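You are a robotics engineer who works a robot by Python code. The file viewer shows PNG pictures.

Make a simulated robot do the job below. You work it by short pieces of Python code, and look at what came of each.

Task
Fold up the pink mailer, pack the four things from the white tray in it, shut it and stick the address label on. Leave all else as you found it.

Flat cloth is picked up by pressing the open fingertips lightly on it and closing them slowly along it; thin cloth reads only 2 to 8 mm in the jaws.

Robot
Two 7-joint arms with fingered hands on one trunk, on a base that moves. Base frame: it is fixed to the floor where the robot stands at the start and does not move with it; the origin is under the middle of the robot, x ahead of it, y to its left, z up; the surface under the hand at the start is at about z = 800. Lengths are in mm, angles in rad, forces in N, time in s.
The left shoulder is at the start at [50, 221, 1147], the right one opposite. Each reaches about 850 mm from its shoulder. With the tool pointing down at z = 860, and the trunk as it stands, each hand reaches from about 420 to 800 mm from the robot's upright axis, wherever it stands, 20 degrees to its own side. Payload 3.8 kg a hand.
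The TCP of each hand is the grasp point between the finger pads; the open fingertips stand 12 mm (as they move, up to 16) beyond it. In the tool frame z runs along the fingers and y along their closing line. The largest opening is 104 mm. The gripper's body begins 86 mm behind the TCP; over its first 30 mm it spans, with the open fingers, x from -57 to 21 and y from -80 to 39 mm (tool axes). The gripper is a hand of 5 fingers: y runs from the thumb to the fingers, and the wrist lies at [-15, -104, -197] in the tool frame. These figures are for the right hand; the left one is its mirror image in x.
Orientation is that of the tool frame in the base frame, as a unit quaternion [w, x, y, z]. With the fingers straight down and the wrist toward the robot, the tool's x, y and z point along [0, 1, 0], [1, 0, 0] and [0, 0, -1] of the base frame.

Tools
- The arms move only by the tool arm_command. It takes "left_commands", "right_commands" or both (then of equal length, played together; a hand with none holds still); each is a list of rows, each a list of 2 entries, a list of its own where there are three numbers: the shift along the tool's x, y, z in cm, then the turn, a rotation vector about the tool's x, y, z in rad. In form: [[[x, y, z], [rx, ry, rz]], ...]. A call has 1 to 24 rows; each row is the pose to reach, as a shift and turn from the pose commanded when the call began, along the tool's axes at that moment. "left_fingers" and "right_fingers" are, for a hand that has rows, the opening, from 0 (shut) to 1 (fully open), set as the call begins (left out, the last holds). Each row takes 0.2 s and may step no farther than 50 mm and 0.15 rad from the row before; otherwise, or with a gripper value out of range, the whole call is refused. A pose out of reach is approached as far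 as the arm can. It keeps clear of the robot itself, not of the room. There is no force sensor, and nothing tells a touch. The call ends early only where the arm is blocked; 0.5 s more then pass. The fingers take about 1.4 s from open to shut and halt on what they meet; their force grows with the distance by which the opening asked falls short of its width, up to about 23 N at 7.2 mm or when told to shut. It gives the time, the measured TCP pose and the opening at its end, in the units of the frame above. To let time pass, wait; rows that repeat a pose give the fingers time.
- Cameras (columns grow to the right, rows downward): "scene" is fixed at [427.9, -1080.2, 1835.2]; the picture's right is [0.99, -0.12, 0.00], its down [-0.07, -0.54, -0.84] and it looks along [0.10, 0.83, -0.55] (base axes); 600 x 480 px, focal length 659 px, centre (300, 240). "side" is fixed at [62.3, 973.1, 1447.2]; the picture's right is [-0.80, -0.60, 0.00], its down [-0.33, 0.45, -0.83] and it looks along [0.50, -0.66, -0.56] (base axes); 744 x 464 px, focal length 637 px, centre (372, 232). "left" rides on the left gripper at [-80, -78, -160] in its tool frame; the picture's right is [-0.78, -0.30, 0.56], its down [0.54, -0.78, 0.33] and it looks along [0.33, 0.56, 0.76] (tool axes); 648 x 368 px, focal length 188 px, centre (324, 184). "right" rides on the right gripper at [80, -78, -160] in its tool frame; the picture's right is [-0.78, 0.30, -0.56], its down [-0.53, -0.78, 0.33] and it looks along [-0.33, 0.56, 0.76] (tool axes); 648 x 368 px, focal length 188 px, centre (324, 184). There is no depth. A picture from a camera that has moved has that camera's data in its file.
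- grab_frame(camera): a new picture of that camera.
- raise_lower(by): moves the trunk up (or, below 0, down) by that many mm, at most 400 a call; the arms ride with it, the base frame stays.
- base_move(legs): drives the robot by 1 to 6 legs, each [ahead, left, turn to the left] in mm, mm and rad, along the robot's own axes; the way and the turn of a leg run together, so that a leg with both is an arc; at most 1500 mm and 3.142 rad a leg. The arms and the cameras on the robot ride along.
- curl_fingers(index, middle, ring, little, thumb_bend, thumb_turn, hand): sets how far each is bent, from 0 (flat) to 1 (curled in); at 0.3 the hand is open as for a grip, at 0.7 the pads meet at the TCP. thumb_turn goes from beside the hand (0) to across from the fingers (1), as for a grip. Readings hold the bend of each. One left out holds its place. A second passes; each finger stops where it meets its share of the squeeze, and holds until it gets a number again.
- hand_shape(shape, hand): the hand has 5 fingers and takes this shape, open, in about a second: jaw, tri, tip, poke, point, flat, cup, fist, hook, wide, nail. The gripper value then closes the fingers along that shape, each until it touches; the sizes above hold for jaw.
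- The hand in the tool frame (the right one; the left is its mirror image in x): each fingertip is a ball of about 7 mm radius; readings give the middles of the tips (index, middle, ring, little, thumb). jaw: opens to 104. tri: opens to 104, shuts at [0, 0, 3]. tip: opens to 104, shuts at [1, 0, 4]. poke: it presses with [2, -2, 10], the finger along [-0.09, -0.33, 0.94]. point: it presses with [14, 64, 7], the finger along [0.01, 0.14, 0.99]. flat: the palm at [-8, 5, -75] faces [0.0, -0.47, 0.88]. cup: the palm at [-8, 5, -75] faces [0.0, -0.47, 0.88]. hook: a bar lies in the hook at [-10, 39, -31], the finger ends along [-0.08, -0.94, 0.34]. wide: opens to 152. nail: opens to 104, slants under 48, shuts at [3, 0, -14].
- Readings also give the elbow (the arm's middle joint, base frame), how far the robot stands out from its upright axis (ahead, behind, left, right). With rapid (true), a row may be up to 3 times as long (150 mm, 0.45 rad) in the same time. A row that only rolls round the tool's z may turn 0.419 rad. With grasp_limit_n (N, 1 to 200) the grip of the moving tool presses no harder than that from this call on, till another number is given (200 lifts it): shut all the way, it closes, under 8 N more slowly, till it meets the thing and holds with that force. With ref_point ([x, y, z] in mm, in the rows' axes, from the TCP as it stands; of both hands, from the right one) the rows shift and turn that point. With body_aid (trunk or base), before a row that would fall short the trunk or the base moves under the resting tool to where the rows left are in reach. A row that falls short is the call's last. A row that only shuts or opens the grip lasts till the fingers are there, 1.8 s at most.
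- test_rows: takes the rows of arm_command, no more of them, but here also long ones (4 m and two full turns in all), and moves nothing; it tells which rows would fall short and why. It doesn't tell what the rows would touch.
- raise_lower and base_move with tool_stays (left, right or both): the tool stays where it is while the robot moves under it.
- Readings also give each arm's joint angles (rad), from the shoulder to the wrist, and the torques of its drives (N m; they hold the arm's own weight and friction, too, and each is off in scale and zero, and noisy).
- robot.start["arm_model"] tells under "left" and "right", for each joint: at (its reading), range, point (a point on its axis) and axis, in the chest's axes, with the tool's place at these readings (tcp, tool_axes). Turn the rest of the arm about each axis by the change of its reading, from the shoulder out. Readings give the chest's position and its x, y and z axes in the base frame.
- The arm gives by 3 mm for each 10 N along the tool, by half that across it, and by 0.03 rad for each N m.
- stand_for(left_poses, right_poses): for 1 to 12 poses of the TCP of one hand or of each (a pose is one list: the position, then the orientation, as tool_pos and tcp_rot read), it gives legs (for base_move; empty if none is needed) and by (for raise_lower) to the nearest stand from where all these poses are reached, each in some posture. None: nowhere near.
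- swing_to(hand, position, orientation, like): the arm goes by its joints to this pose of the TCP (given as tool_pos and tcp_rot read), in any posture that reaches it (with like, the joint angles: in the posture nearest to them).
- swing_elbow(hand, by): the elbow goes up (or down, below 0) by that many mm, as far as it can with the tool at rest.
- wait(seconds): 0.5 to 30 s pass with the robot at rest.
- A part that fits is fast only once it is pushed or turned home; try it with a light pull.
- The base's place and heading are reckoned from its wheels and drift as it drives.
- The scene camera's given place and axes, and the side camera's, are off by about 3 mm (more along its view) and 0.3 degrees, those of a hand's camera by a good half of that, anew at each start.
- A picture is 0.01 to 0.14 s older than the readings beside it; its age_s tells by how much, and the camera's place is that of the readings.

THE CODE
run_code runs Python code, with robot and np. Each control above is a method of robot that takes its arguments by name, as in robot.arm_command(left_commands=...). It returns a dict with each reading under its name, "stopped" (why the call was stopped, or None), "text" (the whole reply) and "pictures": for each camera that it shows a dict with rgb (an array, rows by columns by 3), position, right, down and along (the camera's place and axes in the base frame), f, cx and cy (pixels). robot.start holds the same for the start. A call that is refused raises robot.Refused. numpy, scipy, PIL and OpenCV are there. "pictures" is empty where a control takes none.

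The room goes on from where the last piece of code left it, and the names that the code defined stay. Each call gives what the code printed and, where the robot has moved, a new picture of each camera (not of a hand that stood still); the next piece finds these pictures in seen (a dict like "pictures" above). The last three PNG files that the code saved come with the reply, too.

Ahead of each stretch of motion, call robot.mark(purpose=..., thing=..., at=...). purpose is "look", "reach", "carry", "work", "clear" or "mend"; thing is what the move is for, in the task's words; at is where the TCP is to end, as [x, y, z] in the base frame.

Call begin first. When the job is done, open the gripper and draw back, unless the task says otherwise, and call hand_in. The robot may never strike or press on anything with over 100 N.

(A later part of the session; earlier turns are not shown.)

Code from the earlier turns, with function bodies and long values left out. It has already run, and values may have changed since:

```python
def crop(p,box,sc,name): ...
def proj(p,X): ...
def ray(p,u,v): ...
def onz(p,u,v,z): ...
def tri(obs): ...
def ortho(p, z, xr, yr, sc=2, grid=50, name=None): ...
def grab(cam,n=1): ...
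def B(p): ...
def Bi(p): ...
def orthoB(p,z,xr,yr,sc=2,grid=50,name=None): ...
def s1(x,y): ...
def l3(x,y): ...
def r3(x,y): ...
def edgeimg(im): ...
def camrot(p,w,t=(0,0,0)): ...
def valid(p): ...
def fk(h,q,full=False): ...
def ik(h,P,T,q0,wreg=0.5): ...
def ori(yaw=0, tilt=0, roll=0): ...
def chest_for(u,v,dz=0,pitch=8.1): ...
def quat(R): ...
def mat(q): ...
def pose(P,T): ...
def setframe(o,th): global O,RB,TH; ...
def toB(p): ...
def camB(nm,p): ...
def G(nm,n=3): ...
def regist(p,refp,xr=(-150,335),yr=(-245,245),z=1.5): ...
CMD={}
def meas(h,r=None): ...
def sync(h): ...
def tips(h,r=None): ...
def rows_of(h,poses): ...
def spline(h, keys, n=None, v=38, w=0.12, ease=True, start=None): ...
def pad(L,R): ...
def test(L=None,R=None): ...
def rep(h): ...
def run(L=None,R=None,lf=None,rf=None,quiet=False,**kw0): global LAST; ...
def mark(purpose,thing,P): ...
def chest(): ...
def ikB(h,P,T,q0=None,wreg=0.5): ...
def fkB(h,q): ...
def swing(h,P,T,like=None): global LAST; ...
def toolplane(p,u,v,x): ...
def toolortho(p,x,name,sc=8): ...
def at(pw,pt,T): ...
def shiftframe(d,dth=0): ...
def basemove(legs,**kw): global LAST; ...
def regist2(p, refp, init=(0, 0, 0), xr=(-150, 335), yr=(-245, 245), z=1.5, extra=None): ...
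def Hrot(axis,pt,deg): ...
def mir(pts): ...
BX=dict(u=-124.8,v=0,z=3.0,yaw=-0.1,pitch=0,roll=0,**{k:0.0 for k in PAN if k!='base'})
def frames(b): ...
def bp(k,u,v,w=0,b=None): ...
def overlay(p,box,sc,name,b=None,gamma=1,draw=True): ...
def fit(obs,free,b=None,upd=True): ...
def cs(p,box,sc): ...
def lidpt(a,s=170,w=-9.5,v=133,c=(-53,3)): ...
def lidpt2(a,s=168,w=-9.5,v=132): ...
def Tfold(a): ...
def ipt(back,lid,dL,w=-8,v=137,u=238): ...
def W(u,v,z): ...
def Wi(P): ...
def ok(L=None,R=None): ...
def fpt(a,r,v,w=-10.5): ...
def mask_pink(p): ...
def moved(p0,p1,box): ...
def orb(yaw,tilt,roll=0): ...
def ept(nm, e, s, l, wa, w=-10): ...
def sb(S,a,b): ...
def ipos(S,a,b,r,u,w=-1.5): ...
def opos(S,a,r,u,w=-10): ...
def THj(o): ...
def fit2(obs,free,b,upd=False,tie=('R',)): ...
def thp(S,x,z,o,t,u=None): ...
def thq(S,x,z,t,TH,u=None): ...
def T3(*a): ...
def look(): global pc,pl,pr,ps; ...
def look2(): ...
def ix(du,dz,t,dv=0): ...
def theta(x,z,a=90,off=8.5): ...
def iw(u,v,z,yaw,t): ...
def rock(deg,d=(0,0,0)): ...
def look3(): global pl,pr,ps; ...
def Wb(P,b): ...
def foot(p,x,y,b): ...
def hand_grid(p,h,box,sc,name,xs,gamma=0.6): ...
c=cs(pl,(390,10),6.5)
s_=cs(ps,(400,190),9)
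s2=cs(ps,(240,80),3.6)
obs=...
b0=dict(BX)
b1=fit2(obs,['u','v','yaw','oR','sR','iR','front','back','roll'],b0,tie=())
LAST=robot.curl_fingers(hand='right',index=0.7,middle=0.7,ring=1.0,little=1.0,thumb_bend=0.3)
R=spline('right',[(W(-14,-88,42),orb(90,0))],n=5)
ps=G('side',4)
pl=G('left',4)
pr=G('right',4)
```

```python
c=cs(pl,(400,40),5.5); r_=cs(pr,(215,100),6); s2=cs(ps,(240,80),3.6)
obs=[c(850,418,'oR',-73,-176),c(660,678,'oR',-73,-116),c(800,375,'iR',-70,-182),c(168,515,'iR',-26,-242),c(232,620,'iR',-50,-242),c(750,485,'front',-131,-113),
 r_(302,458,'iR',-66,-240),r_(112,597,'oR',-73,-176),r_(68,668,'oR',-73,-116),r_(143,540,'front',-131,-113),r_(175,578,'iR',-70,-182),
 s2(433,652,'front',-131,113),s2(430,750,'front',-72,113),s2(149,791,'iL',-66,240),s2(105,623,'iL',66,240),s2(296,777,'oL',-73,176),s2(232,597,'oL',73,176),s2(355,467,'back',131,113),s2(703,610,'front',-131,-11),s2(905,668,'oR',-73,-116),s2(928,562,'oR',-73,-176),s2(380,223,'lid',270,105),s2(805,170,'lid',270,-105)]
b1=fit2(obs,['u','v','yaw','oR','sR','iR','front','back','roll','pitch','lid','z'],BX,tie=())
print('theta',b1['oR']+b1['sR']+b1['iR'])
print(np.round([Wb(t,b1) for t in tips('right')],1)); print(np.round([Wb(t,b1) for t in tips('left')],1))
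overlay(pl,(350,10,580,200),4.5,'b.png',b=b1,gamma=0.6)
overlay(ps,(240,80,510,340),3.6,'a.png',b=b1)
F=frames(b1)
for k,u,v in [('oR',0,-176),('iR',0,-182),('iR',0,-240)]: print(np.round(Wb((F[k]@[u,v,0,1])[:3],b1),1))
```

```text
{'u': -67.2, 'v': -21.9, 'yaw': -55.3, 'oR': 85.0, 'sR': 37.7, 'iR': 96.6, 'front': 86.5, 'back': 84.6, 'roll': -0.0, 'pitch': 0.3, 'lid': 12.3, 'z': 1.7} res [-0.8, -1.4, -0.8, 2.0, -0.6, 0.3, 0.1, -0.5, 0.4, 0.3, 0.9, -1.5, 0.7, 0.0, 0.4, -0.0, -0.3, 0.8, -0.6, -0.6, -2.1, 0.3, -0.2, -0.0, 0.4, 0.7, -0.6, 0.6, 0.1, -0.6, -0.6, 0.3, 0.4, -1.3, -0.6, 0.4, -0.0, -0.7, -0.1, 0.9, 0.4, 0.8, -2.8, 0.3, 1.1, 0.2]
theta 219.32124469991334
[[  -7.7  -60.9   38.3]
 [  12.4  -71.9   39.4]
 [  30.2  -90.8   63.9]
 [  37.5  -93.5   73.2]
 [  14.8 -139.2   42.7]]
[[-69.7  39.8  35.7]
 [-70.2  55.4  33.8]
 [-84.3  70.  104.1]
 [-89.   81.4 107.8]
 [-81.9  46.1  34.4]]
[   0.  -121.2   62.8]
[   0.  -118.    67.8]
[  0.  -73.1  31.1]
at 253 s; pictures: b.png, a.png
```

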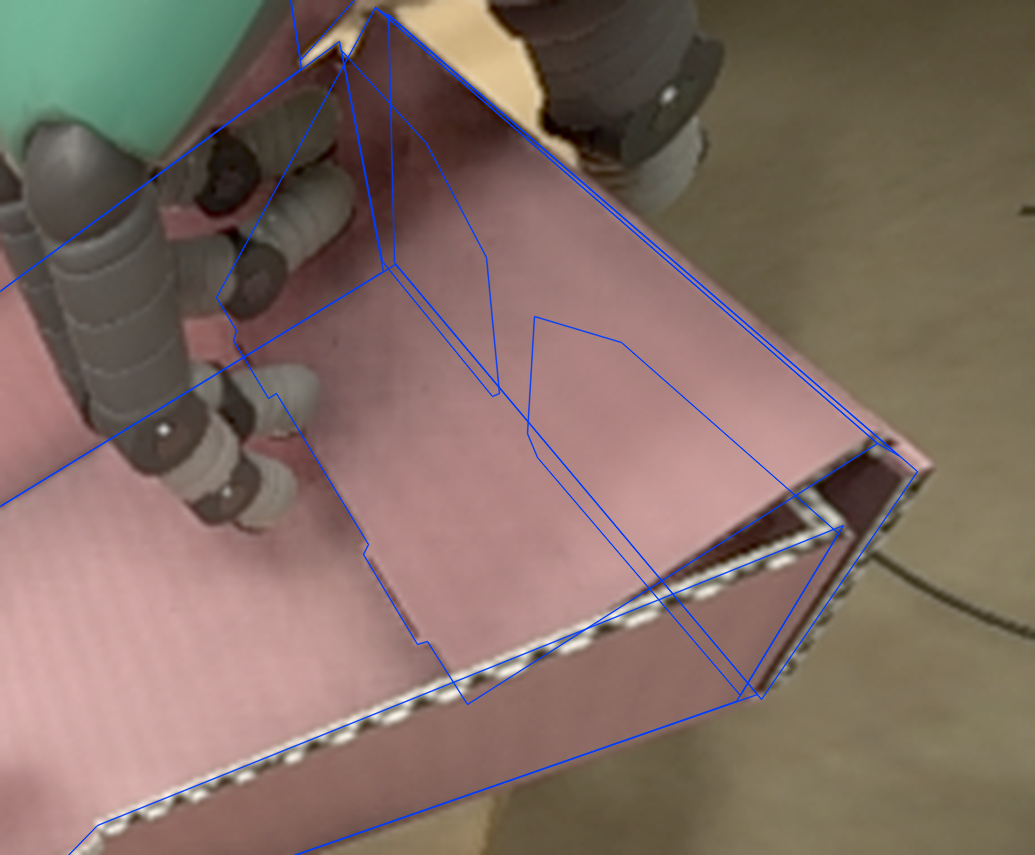

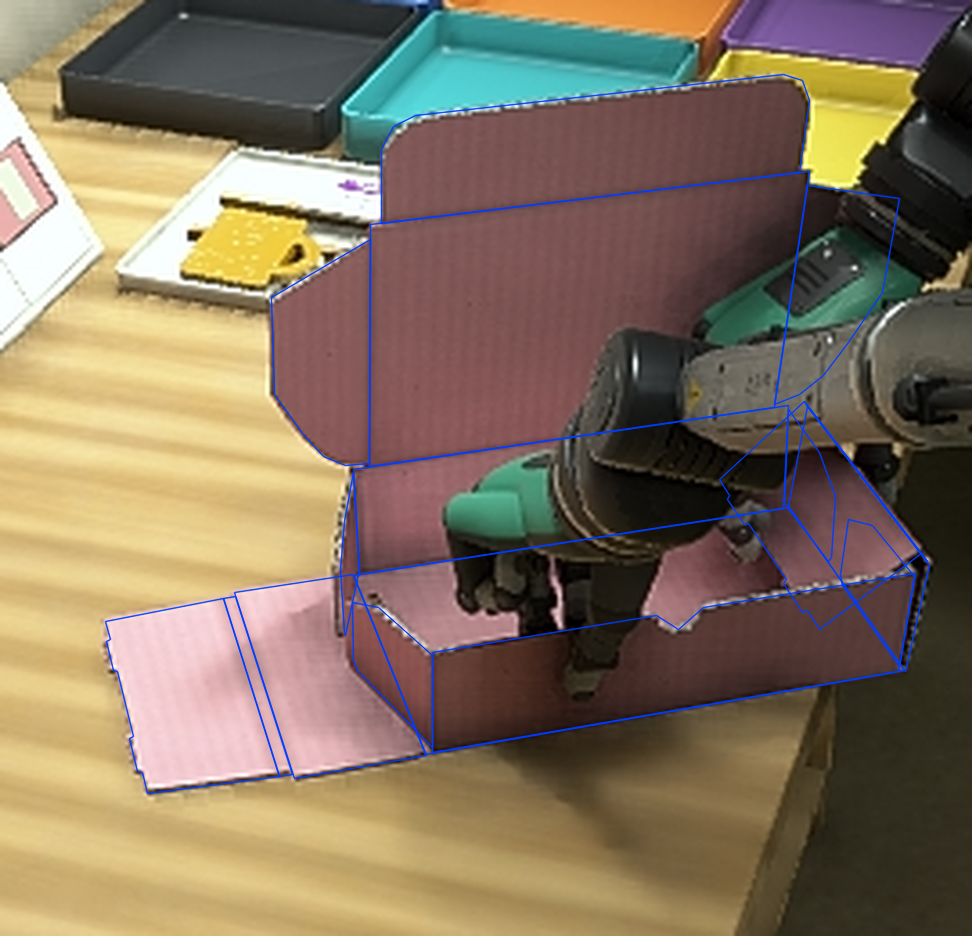

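```python
BX.update({k:b1[k] for k in ['u','v','yaw','oR','sR','iR','front','back','lid']})
LAST=robot.curl_fingers(hand='right',index=0.7,ring=1.0,little=1.0)
print(LAST['right_bend']); print(LAST['right_fingertips']); print(np.round([Wi(t) for t in tips('right')],1))
pl=G('left',3)
overlay(pl,(350,10,580,200),4.5,'b.png',gamma=0.6)
```

```text
[0.7, 0.7, 0.9, 0.91, 0.33, 1.0]
[[6.0, 6.9, 3.9], [-9.6, 5.7, 3.4], [-23.2, -23.4, -42.9], [-32.2, -19.5, -49.8], [-5.6, -59.4, 0.8]]
[[  -4.8  -74.5   38.3]
 [  10.8  -73.8   38.8]
 [  27.8 -100.9   85.2]
 [  36.2  -95.9   92.1]
 [  14.9 -138.9   41.5]]
at 254 s; pictures: scene, right, side, b.png
```

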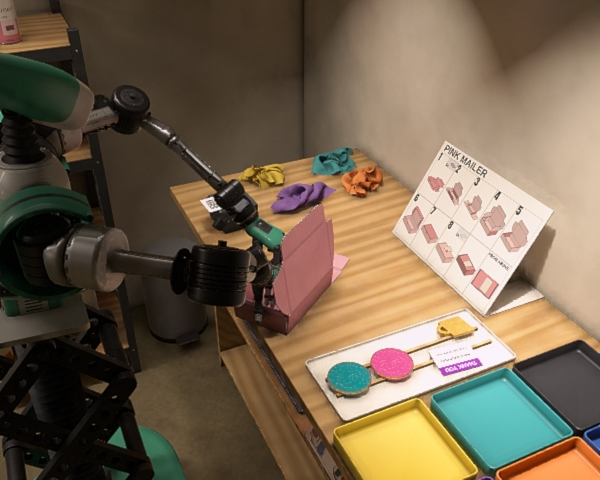

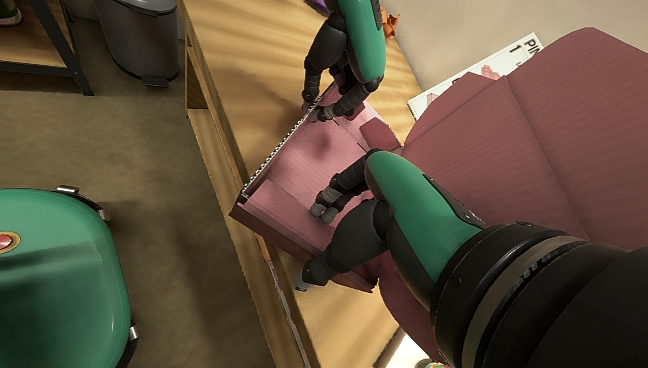

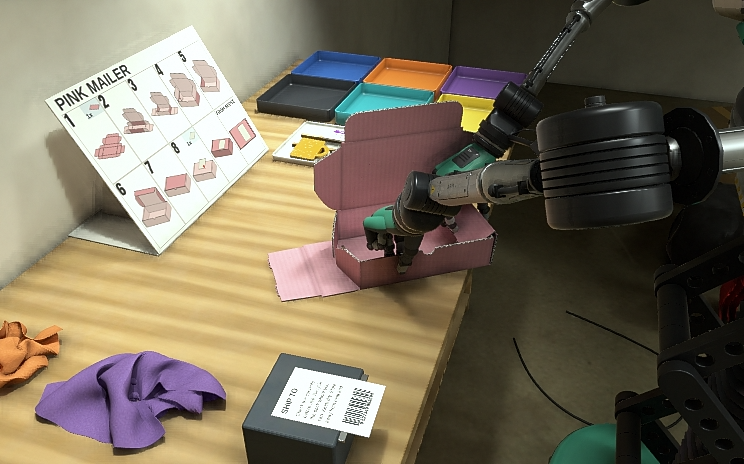

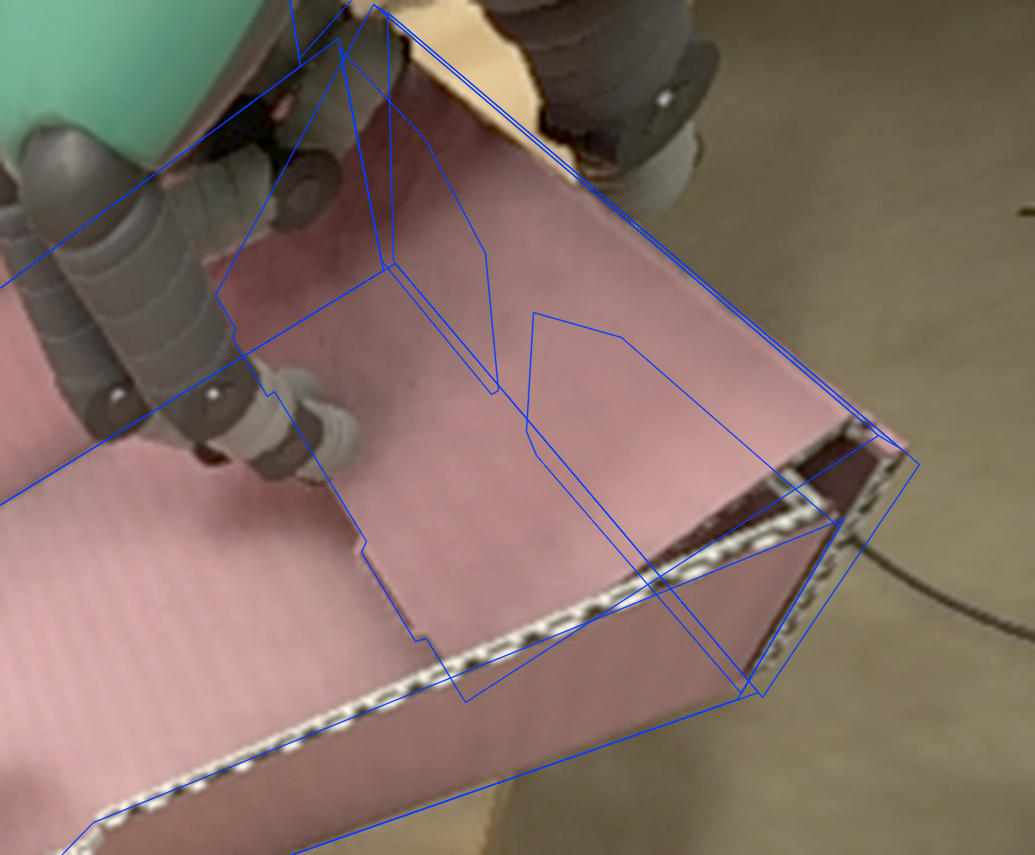

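```python
r=robot.grab_frame(camera='left'); print([k for k in r.keys()]); 
if 'right_bend' in r: print(r['right_bend'],r['right_fingertips'])
else:
    LAST=robot.wait(seconds=0.5); print(LAST['right_bend'],LAST['right_fingertips'])
pl=G('left',3); hand_grid(pl,'right',(350,0,480,130),7.5,'b.png',-25)
```

```text
['stopped', 'text', 'taken', 'pictures']
[0.68, 0.7, 0.93, 0.93, 0.34, 1.0] [[6.0, 7.6, 4.9], [-11.3, 6.8, 4.3], [-23.2, -21.8, -49.0], [-32.7, -18.0, -55.4], [-5.6, -59.4, 0.8]]
at 255 s; pictures: scene, side, b.png
```

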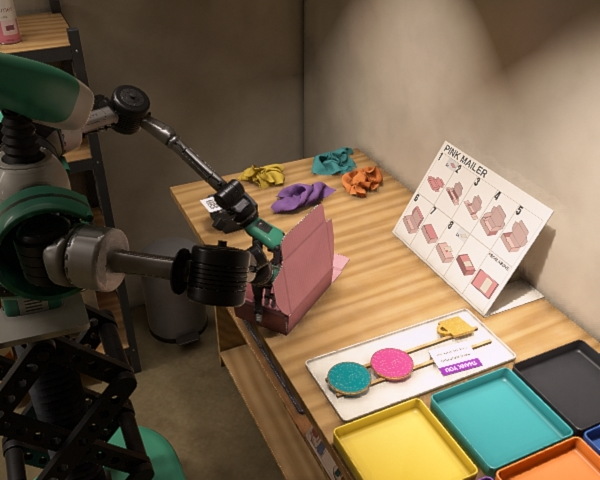

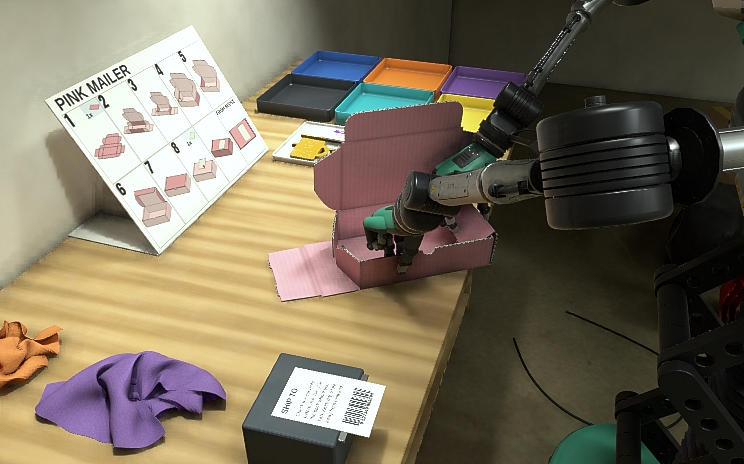

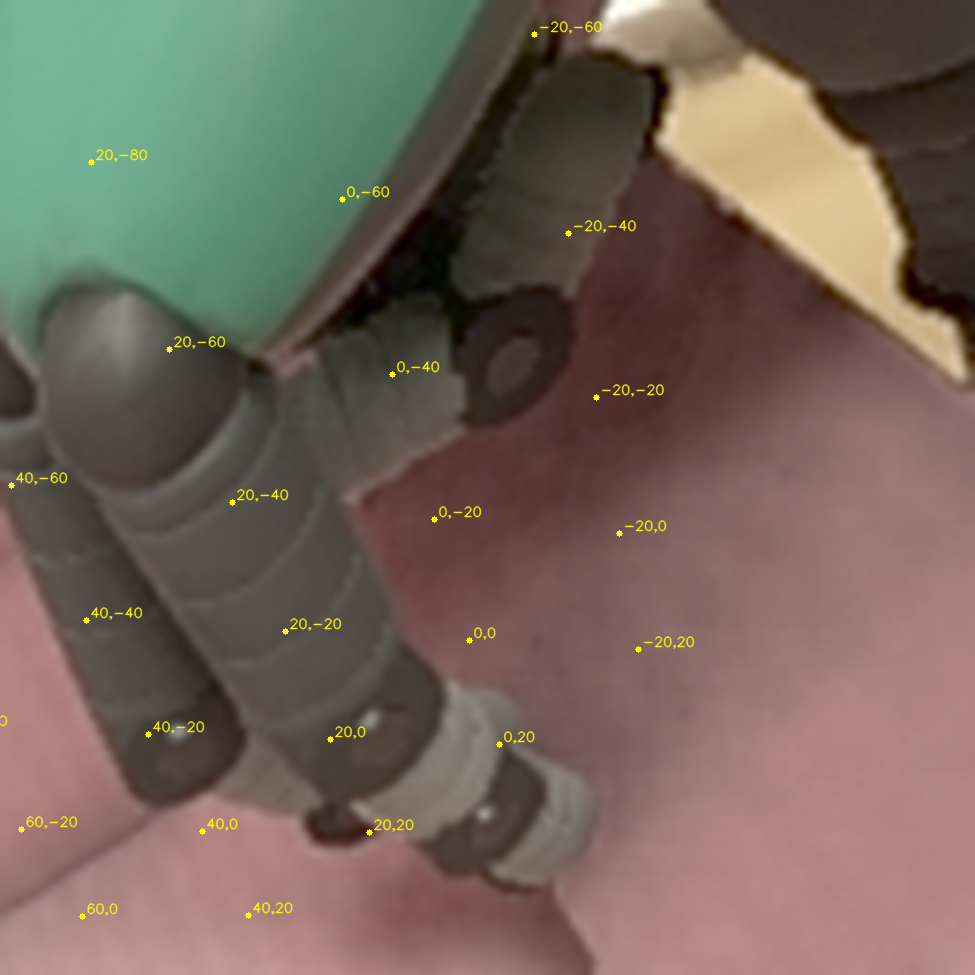

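```python
BX['yaw']=-54.3; BX['u']+=1.5; BX['v']+=1.0
print(np.round(Wi(CMD['right'][0]),1))
mark('work','right inner wall: press out and its top down',W(2,-110,20))
R=spline('right',[(W(2,-98,39),orb(91,0)),(W(2,-106,36),orb(91,0))],n=7)
if ok(None,R): run(None,R)
print(LAST['right_bend']); print(np.round([Wi(t) for t in tips('right')],1))
pl=G('left',3); ps=G('side',3)
overlay(pl,(380,20,570,180),5.5,'b.png',gamma=0.6,draw=False)
overlay(ps,(240,80,510,340),3.6,'a.png')
```

```text
[  0.4 -81.6  42. ]
EXTRA ["right joints allow a turn about the tool's z of: [2.443, -0.349]"]
right P [-153.1  -84.6   39.7] err [-2.5 -0.2  3.7] rot [ 0.004 -0.001  0.007] w 53.3 elbow [-355. -412.  401.]
   q [1.618, 0.796, -2.114, 1.932, 0.712, -0.578, 1.005] tau [14.46, 1.52, 7.65, 1.18, 0.03, 0.12, 0.03]
   tips tool [[5.0, 8.0, 5.5], [-9.5, 9.7, 5.0], [-24.5, -10.1, -62.6], [-36.5, -9.8, -67.2], [-5.6, -59.4, 0.8]]
   index [-149.8  -75.8   34.2] thumb [-197.1 -124.9   38.7]
[0.67, 0.67, 1.0, 1.0, 0.34, 1.0]
[[  -4.5 -100.2   34.2]
 [  10.   -98.2   34.7]
 [  25.7 -117.8  102.2]
 [  37.7 -117.3  106.8]
 [   7.8 -167.4   38.7]]
at 257 s; pictures: scene, right, side, b.png, a.png
```

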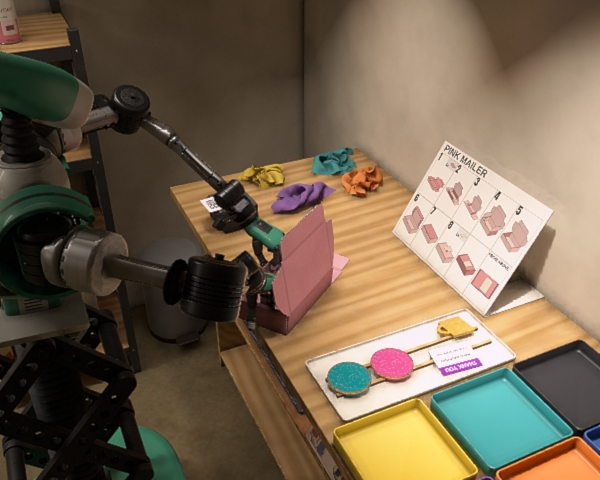

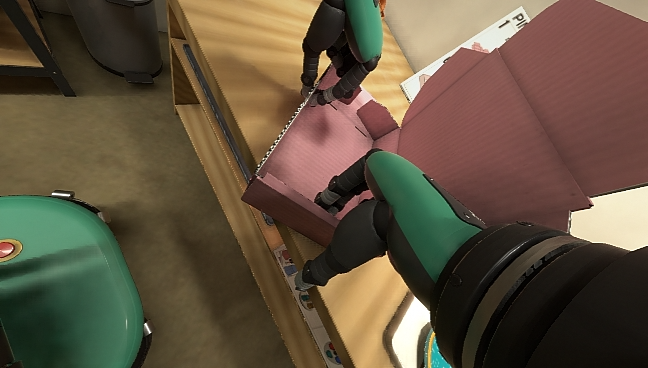

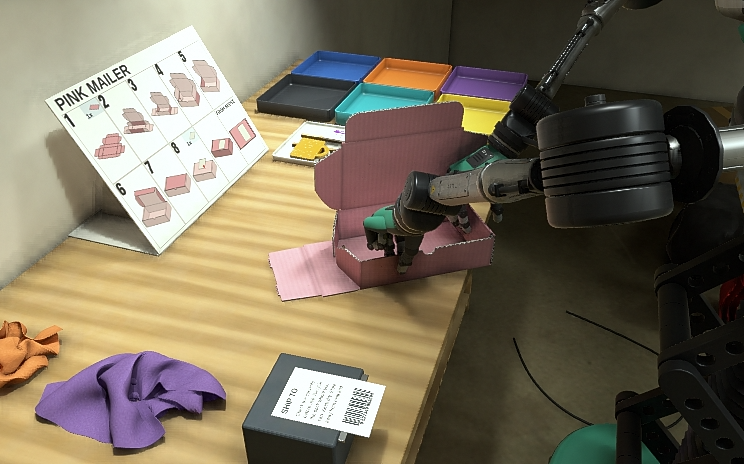

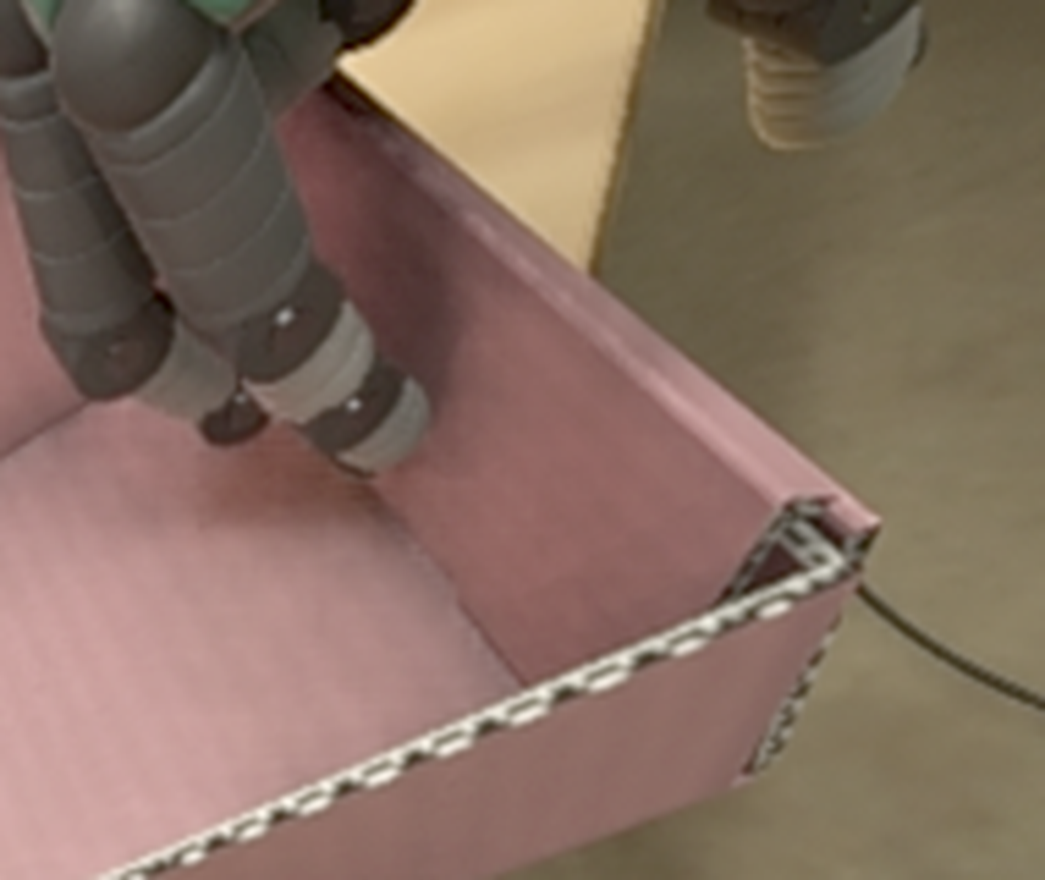

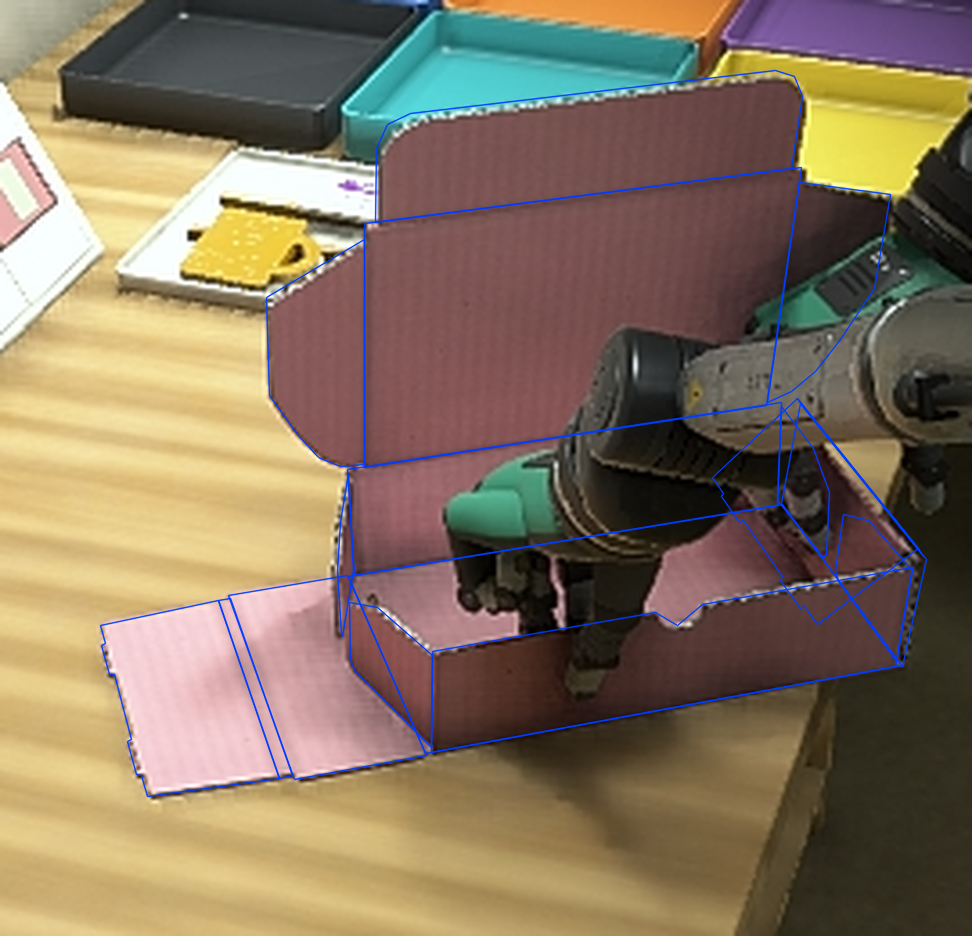

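```python
R=spline('right',[(W(2,-112,32),orb(91,0)),(W(2,-116,25),orb(91,0))],n=6)
if ok(None,R): run(None,R)
rep('left')
print(LAST['right_bend']); print(np.round([Wi(t) for t in tips('right')],1))
pl=G('left',4); ps=G('side',3)
overlay(pl,(400,30,550,170),7,'b.png',gamma=0.6,draw=False)
overlay(ps,(240,80,510,340),3.6,'a.png')
```

```text
EXTRA ["right joints allow a turn about the tool's z of: [2.443, -0.349]"]
right P [-160.1  -90.1   30.5] err [-1.3  0.2  5.5] rot [ 0.001 -0.006  0.007] w 53.6 elbow [-361. -415.  398.]
   q [1.587, 0.815, -2.11, 1.943, 0.663, -0.578, 1.019] tau [11.53, 2.03, 3.57, 1.03, 0.43, -0.53, 0.15]
   tips tool [[4.2, 9.1, 3.8], [-12.2, 7.8, 4.8], [-25.0, -8.3, -62.2], [-36.5, -9.8, -67.2], [-5.6, -59.4, 0.8]]
   index [-155.3  -81.2   26.7] thumb [-204.  -130.4   29.4]
left P [-73.3  61.8  39.2] err [-1.4 -2.7  1.2] rot [-0.003  0.002 -0.012] w 0.0 elbow [-323.  359.  411.]
   q [1.651, 0.593, -2.152, 1.564, 1.272, -0.337, 0.431] tau [18.06, 1.87, 4.5, -4.21, -0.96, 0.01, 0.0]
   tips tool [[-7.3, 2.5, 3.6], [8.4, 5.8, 3.2], [25.2, -3.8, -66.0], [37.2, -6.4, -69.8], [1.4, -7.8, 3.7]]
   index [-76.7  54.8  35.7] thumb [-77.7  68.3  35.2]
[0.68, 0.68, 1.0, 1.0, 0.34, 1.0]
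[[  -3.3 -107.9   26.7]
 [  13.1 -108.8   25.8]
 [  26.1 -124.9   92.7]
 [  37.7 -126.2   97.7]
 [   8.2 -176.2   29.4]]
at 259 s; pictures: scene, right, side, b.png, a.png
```

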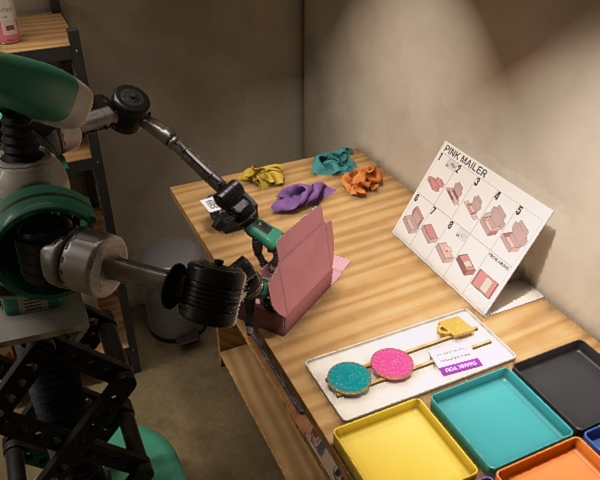

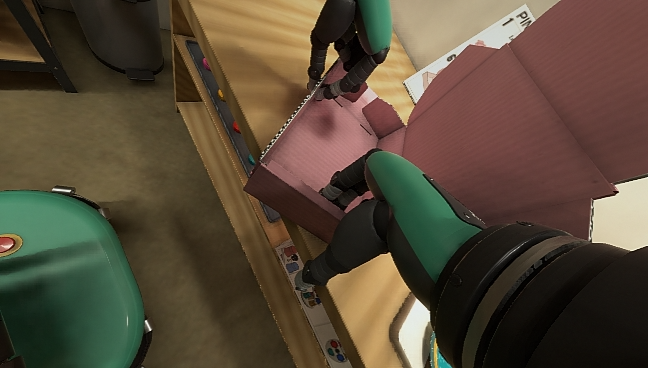

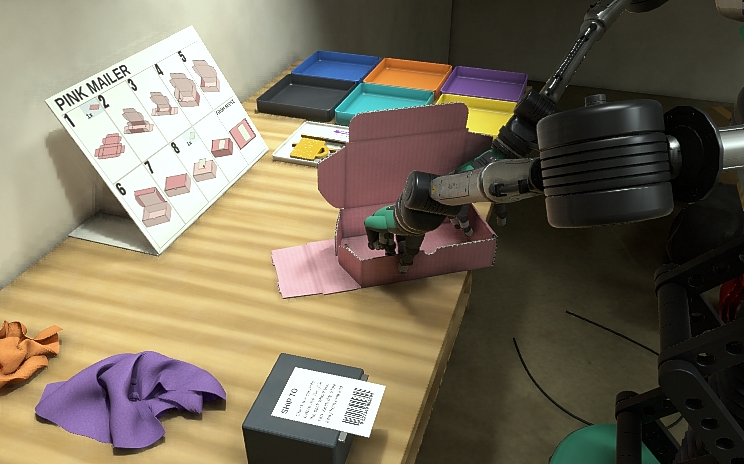

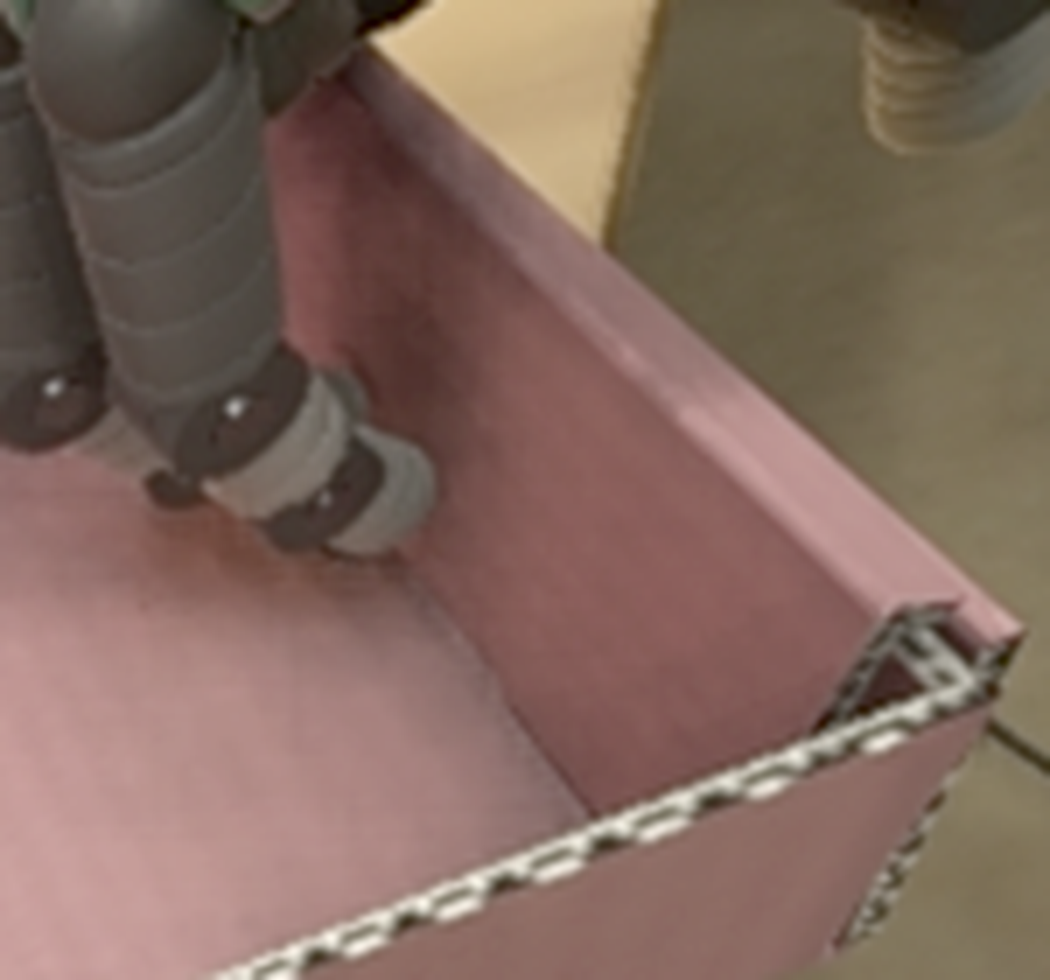

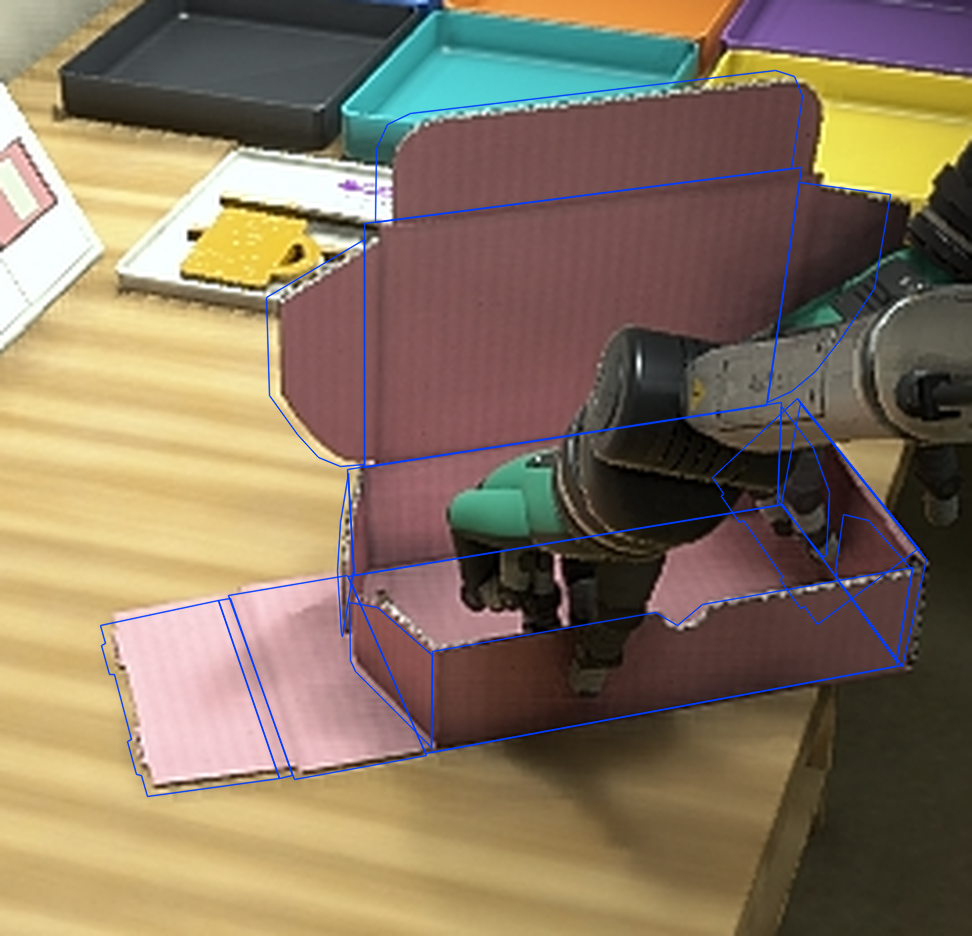

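```python
R=spline('right',[(W(2,-123,23),orb(91,0)),(W(2,-125,19),orb(91,0))],n=5)
if ok(None,R): run(None,R)
rep('left')
print(LAST['right_bend']); print(np.round([Wi(t) for t in tips('right')],1))
pl=G('left',4); ps=G('side',3)
overlay(pl,(400,30,550,170),7,'b.png',gamma=0.6,draw=False)
overlay(ps,(240,80,510,340),3.6,'a.png')
```

```text
EXTRA ["right joints allow a turn about the tool's z of: [2.443, -0.349]"]
right P [-164.2  -92.    29. ] err [ 1.9  3.5 10. ] rot [-0.008 -0.011  0.009] w 52.0 elbow [-362. -422.  394.]
   q [1.578, 0.829, -2.107, 1.96, 0.641, -0.592, 1.025] tau [4.33, 3.73, -3.31, 2.03, 1.3, -1.18, 0.27]
   tips tool [[8.0, 7.1, 3.0], [-10.2, 5.9, 4.5], [-25.6, -11.5, -63.5], [-36.8, -10.1, -67.5], [-5.6, -59.4, 0.8]]
   index [-163.4  -81.3   25.9] thumb [-208.2 -132.4   28. ]
left P [-75.4  59.8  37.9] err [-3.4 -4.7 -0.1] rot [-0.009  0.002 -0.014] w 0.0 elbow [-324.  359.  408.]
   q [1.651, 0.592, -2.15, 1.567, 1.271, -0.335, 0.433] tau [18.27, 3.87, 3.77, -6.05, -1.44, -0.41, -0.22]
   tips tool [[-8.1, 4.1, 3.1], [9.3, 6.6, 4.1], [25.2, -3.8, -66.0], [37.2, -6.4, -69.8], [1.4, -7.8, 3.7]]
   index [-78.2  51.1  35. ] thumb [-79.7  66.2  33.9]
[0.69, 0.7, 1.0, 1.0, 0.34, 1.0]
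[[  -7.9 -114.5   25.9]
 [  10.3 -115.2   24.7]
 [  25.3 -132.5   92.8]
 [  36.4 -130.9   96.9]
 [   7.4 -180.7   28. ]]
at 260 s; pictures: scene, right, side, b.png, a.png
```

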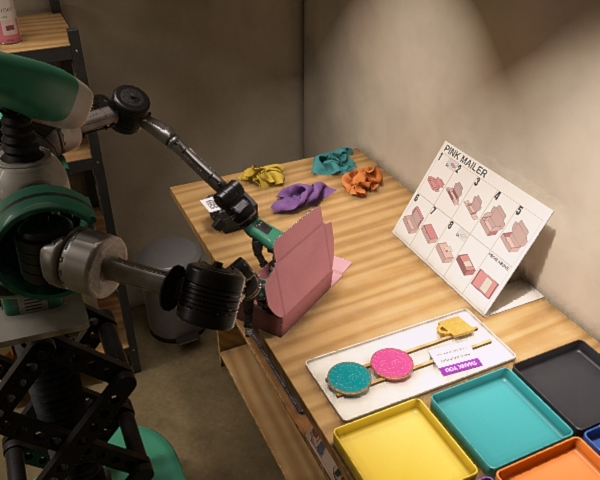

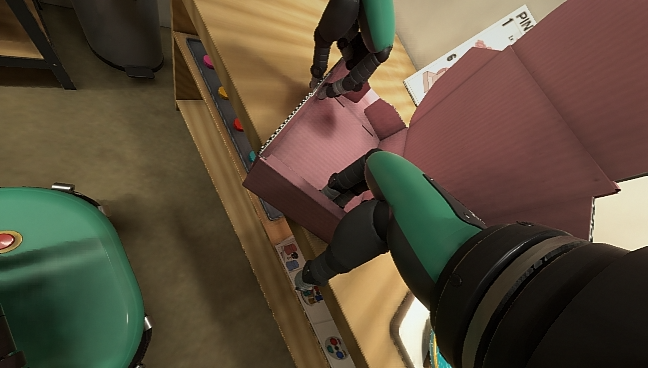

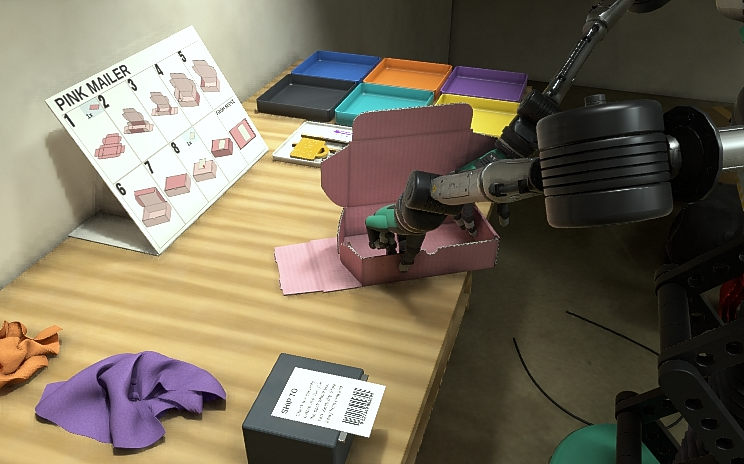

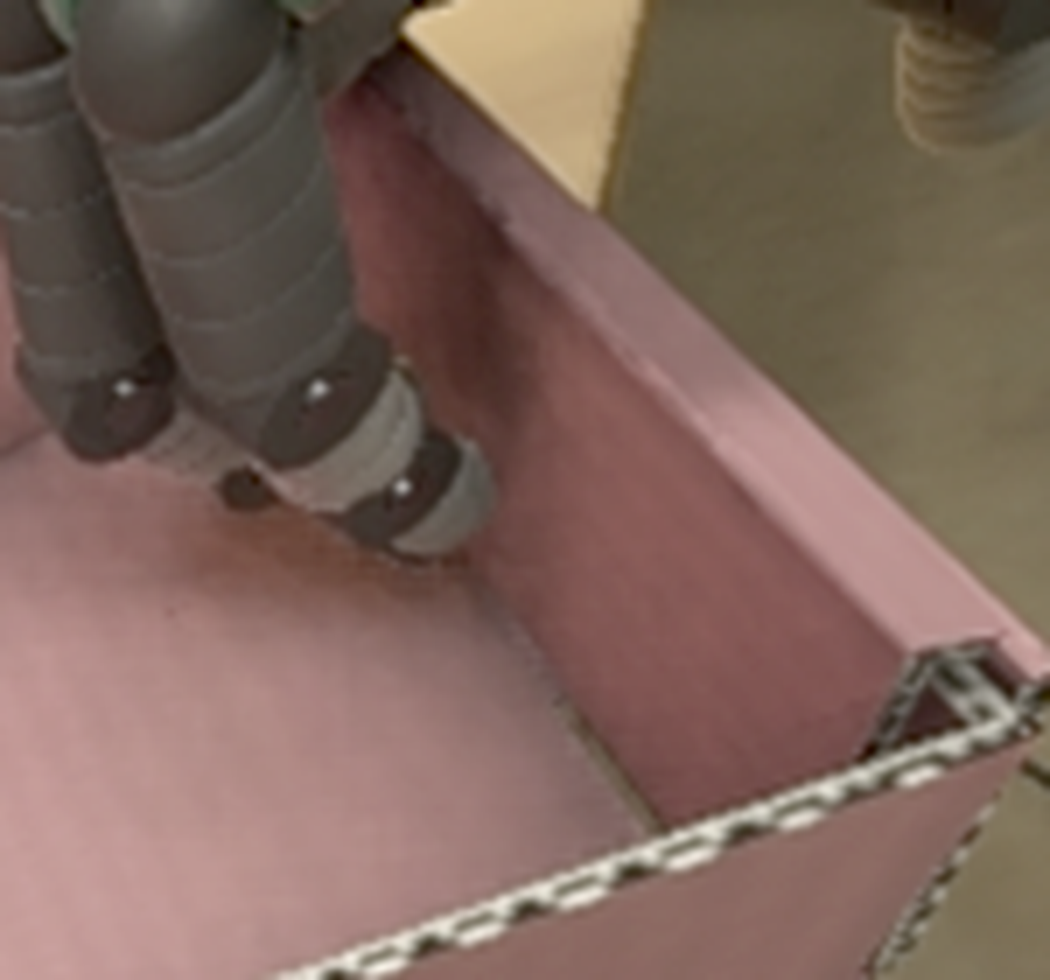

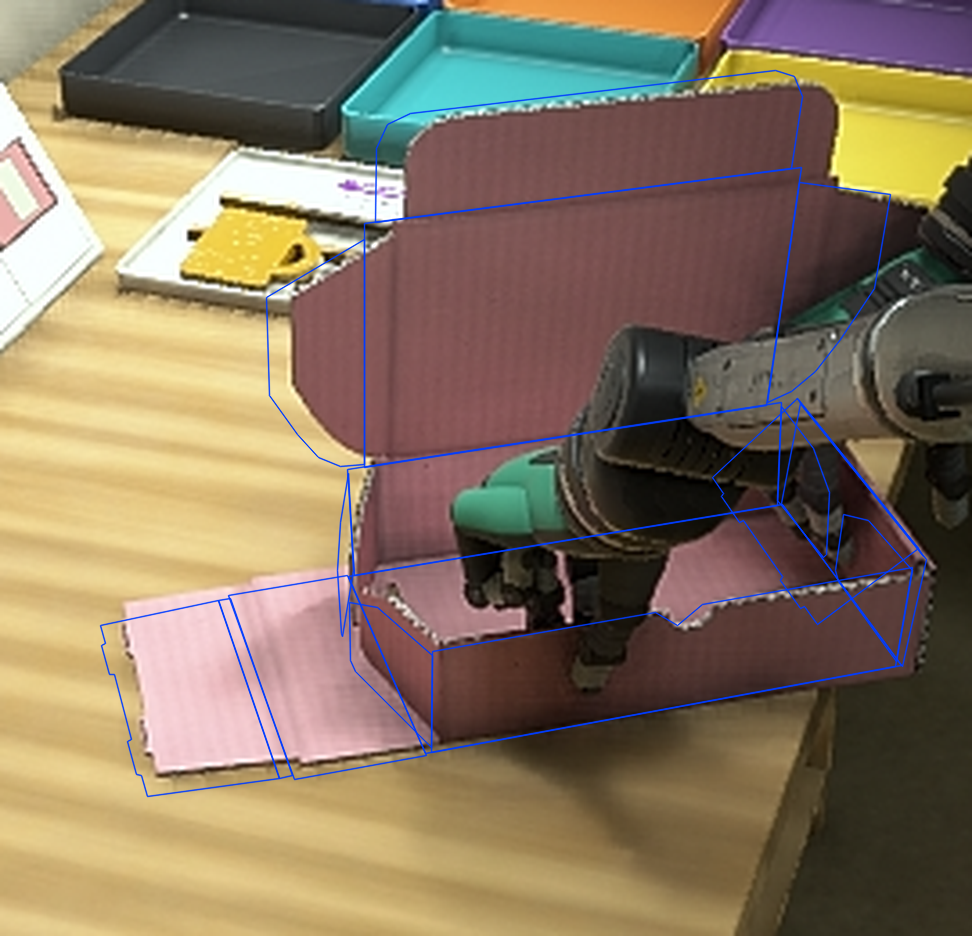

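```python
R=spline('right',[(W(2,-112,20),orb(91,0))],n=5)
run(None,R)
pl0=G('left',4); overlay(pl0,(400,30,550,170),7,'a.png',gamma=0.6,draw=False)
LAST=robot.curl_fingers(hand='right',index=0.6,middle=0.6)
rep('right')
print(LAST['right_bend']); print(np.round([Wi(t) for t in tips('right')],1))
pl=G('left',4); ps=G('side',3)
overlay(pl,(400,30,550,170),7,'b.png',gamma=0.6,draw=False)
```

```text
EXTRA ["right joints allow a turn about the tool's z of: [2.618, -0.349]"]
right P [-156.6  -87.5   26.6] err [-1.1  0.4  6.6] rot [-0.006 -0.005  0.003] w 51.8 elbow [-355. -414.  393.]
   q [1.573, 0.798, -2.1, 1.925, 0.665, -0.586, 1.021] tau [11.36, 1.23, 4.42, 0.55, 0.29, -0.18, 0.22]
   tips tool [[7.2, 6.7, 3.6], [-11.1, 7.1, 3.8], [-25.6, -11.5, -63.5], [-36.8, -10.1, -67.5], [-5.6, -59.4, 0.8]]
   index [-155.5  -77.7   22.9] thumb [-200.8 -127.6   25.8]
right P [-155.9  -88.4   24.5] err [-0.4 -0.4  4.5] rot [-0.002  0.001  0.003] w 62.1 elbow [-355. -414.  393.]
   q [1.574, 0.798, -2.103, 1.918, 0.675, -0.578, 1.014] tau [10.77, 1.5, 5.53, 2.14, 0.23, 0.14, 0.28]
   tips tool [[6.4, 16.7, 5.2], [-11.3, 20.1, 4.4], [-23.1, -8.4, -63.8], [-35.3, -9.8, -67.3], [-5.6, -59.4, 0.8]]
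   index [-146.4  -73.2   19.3] thumb [-200.1 -128.5   23.8]
[0.6, 0.6, 1.0, 1.0, 0.34, 1.0]
[[  -4.6  -96.    19.3]
 [  13.   -92.3   20.1]
 [  25.3 -120.4   88.3]
 [  37.6 -121.5   91.8]
 [   8.9 -171.8   23.8]]
at 264 s; pictures: scene, right, side, a.png, b.png
```

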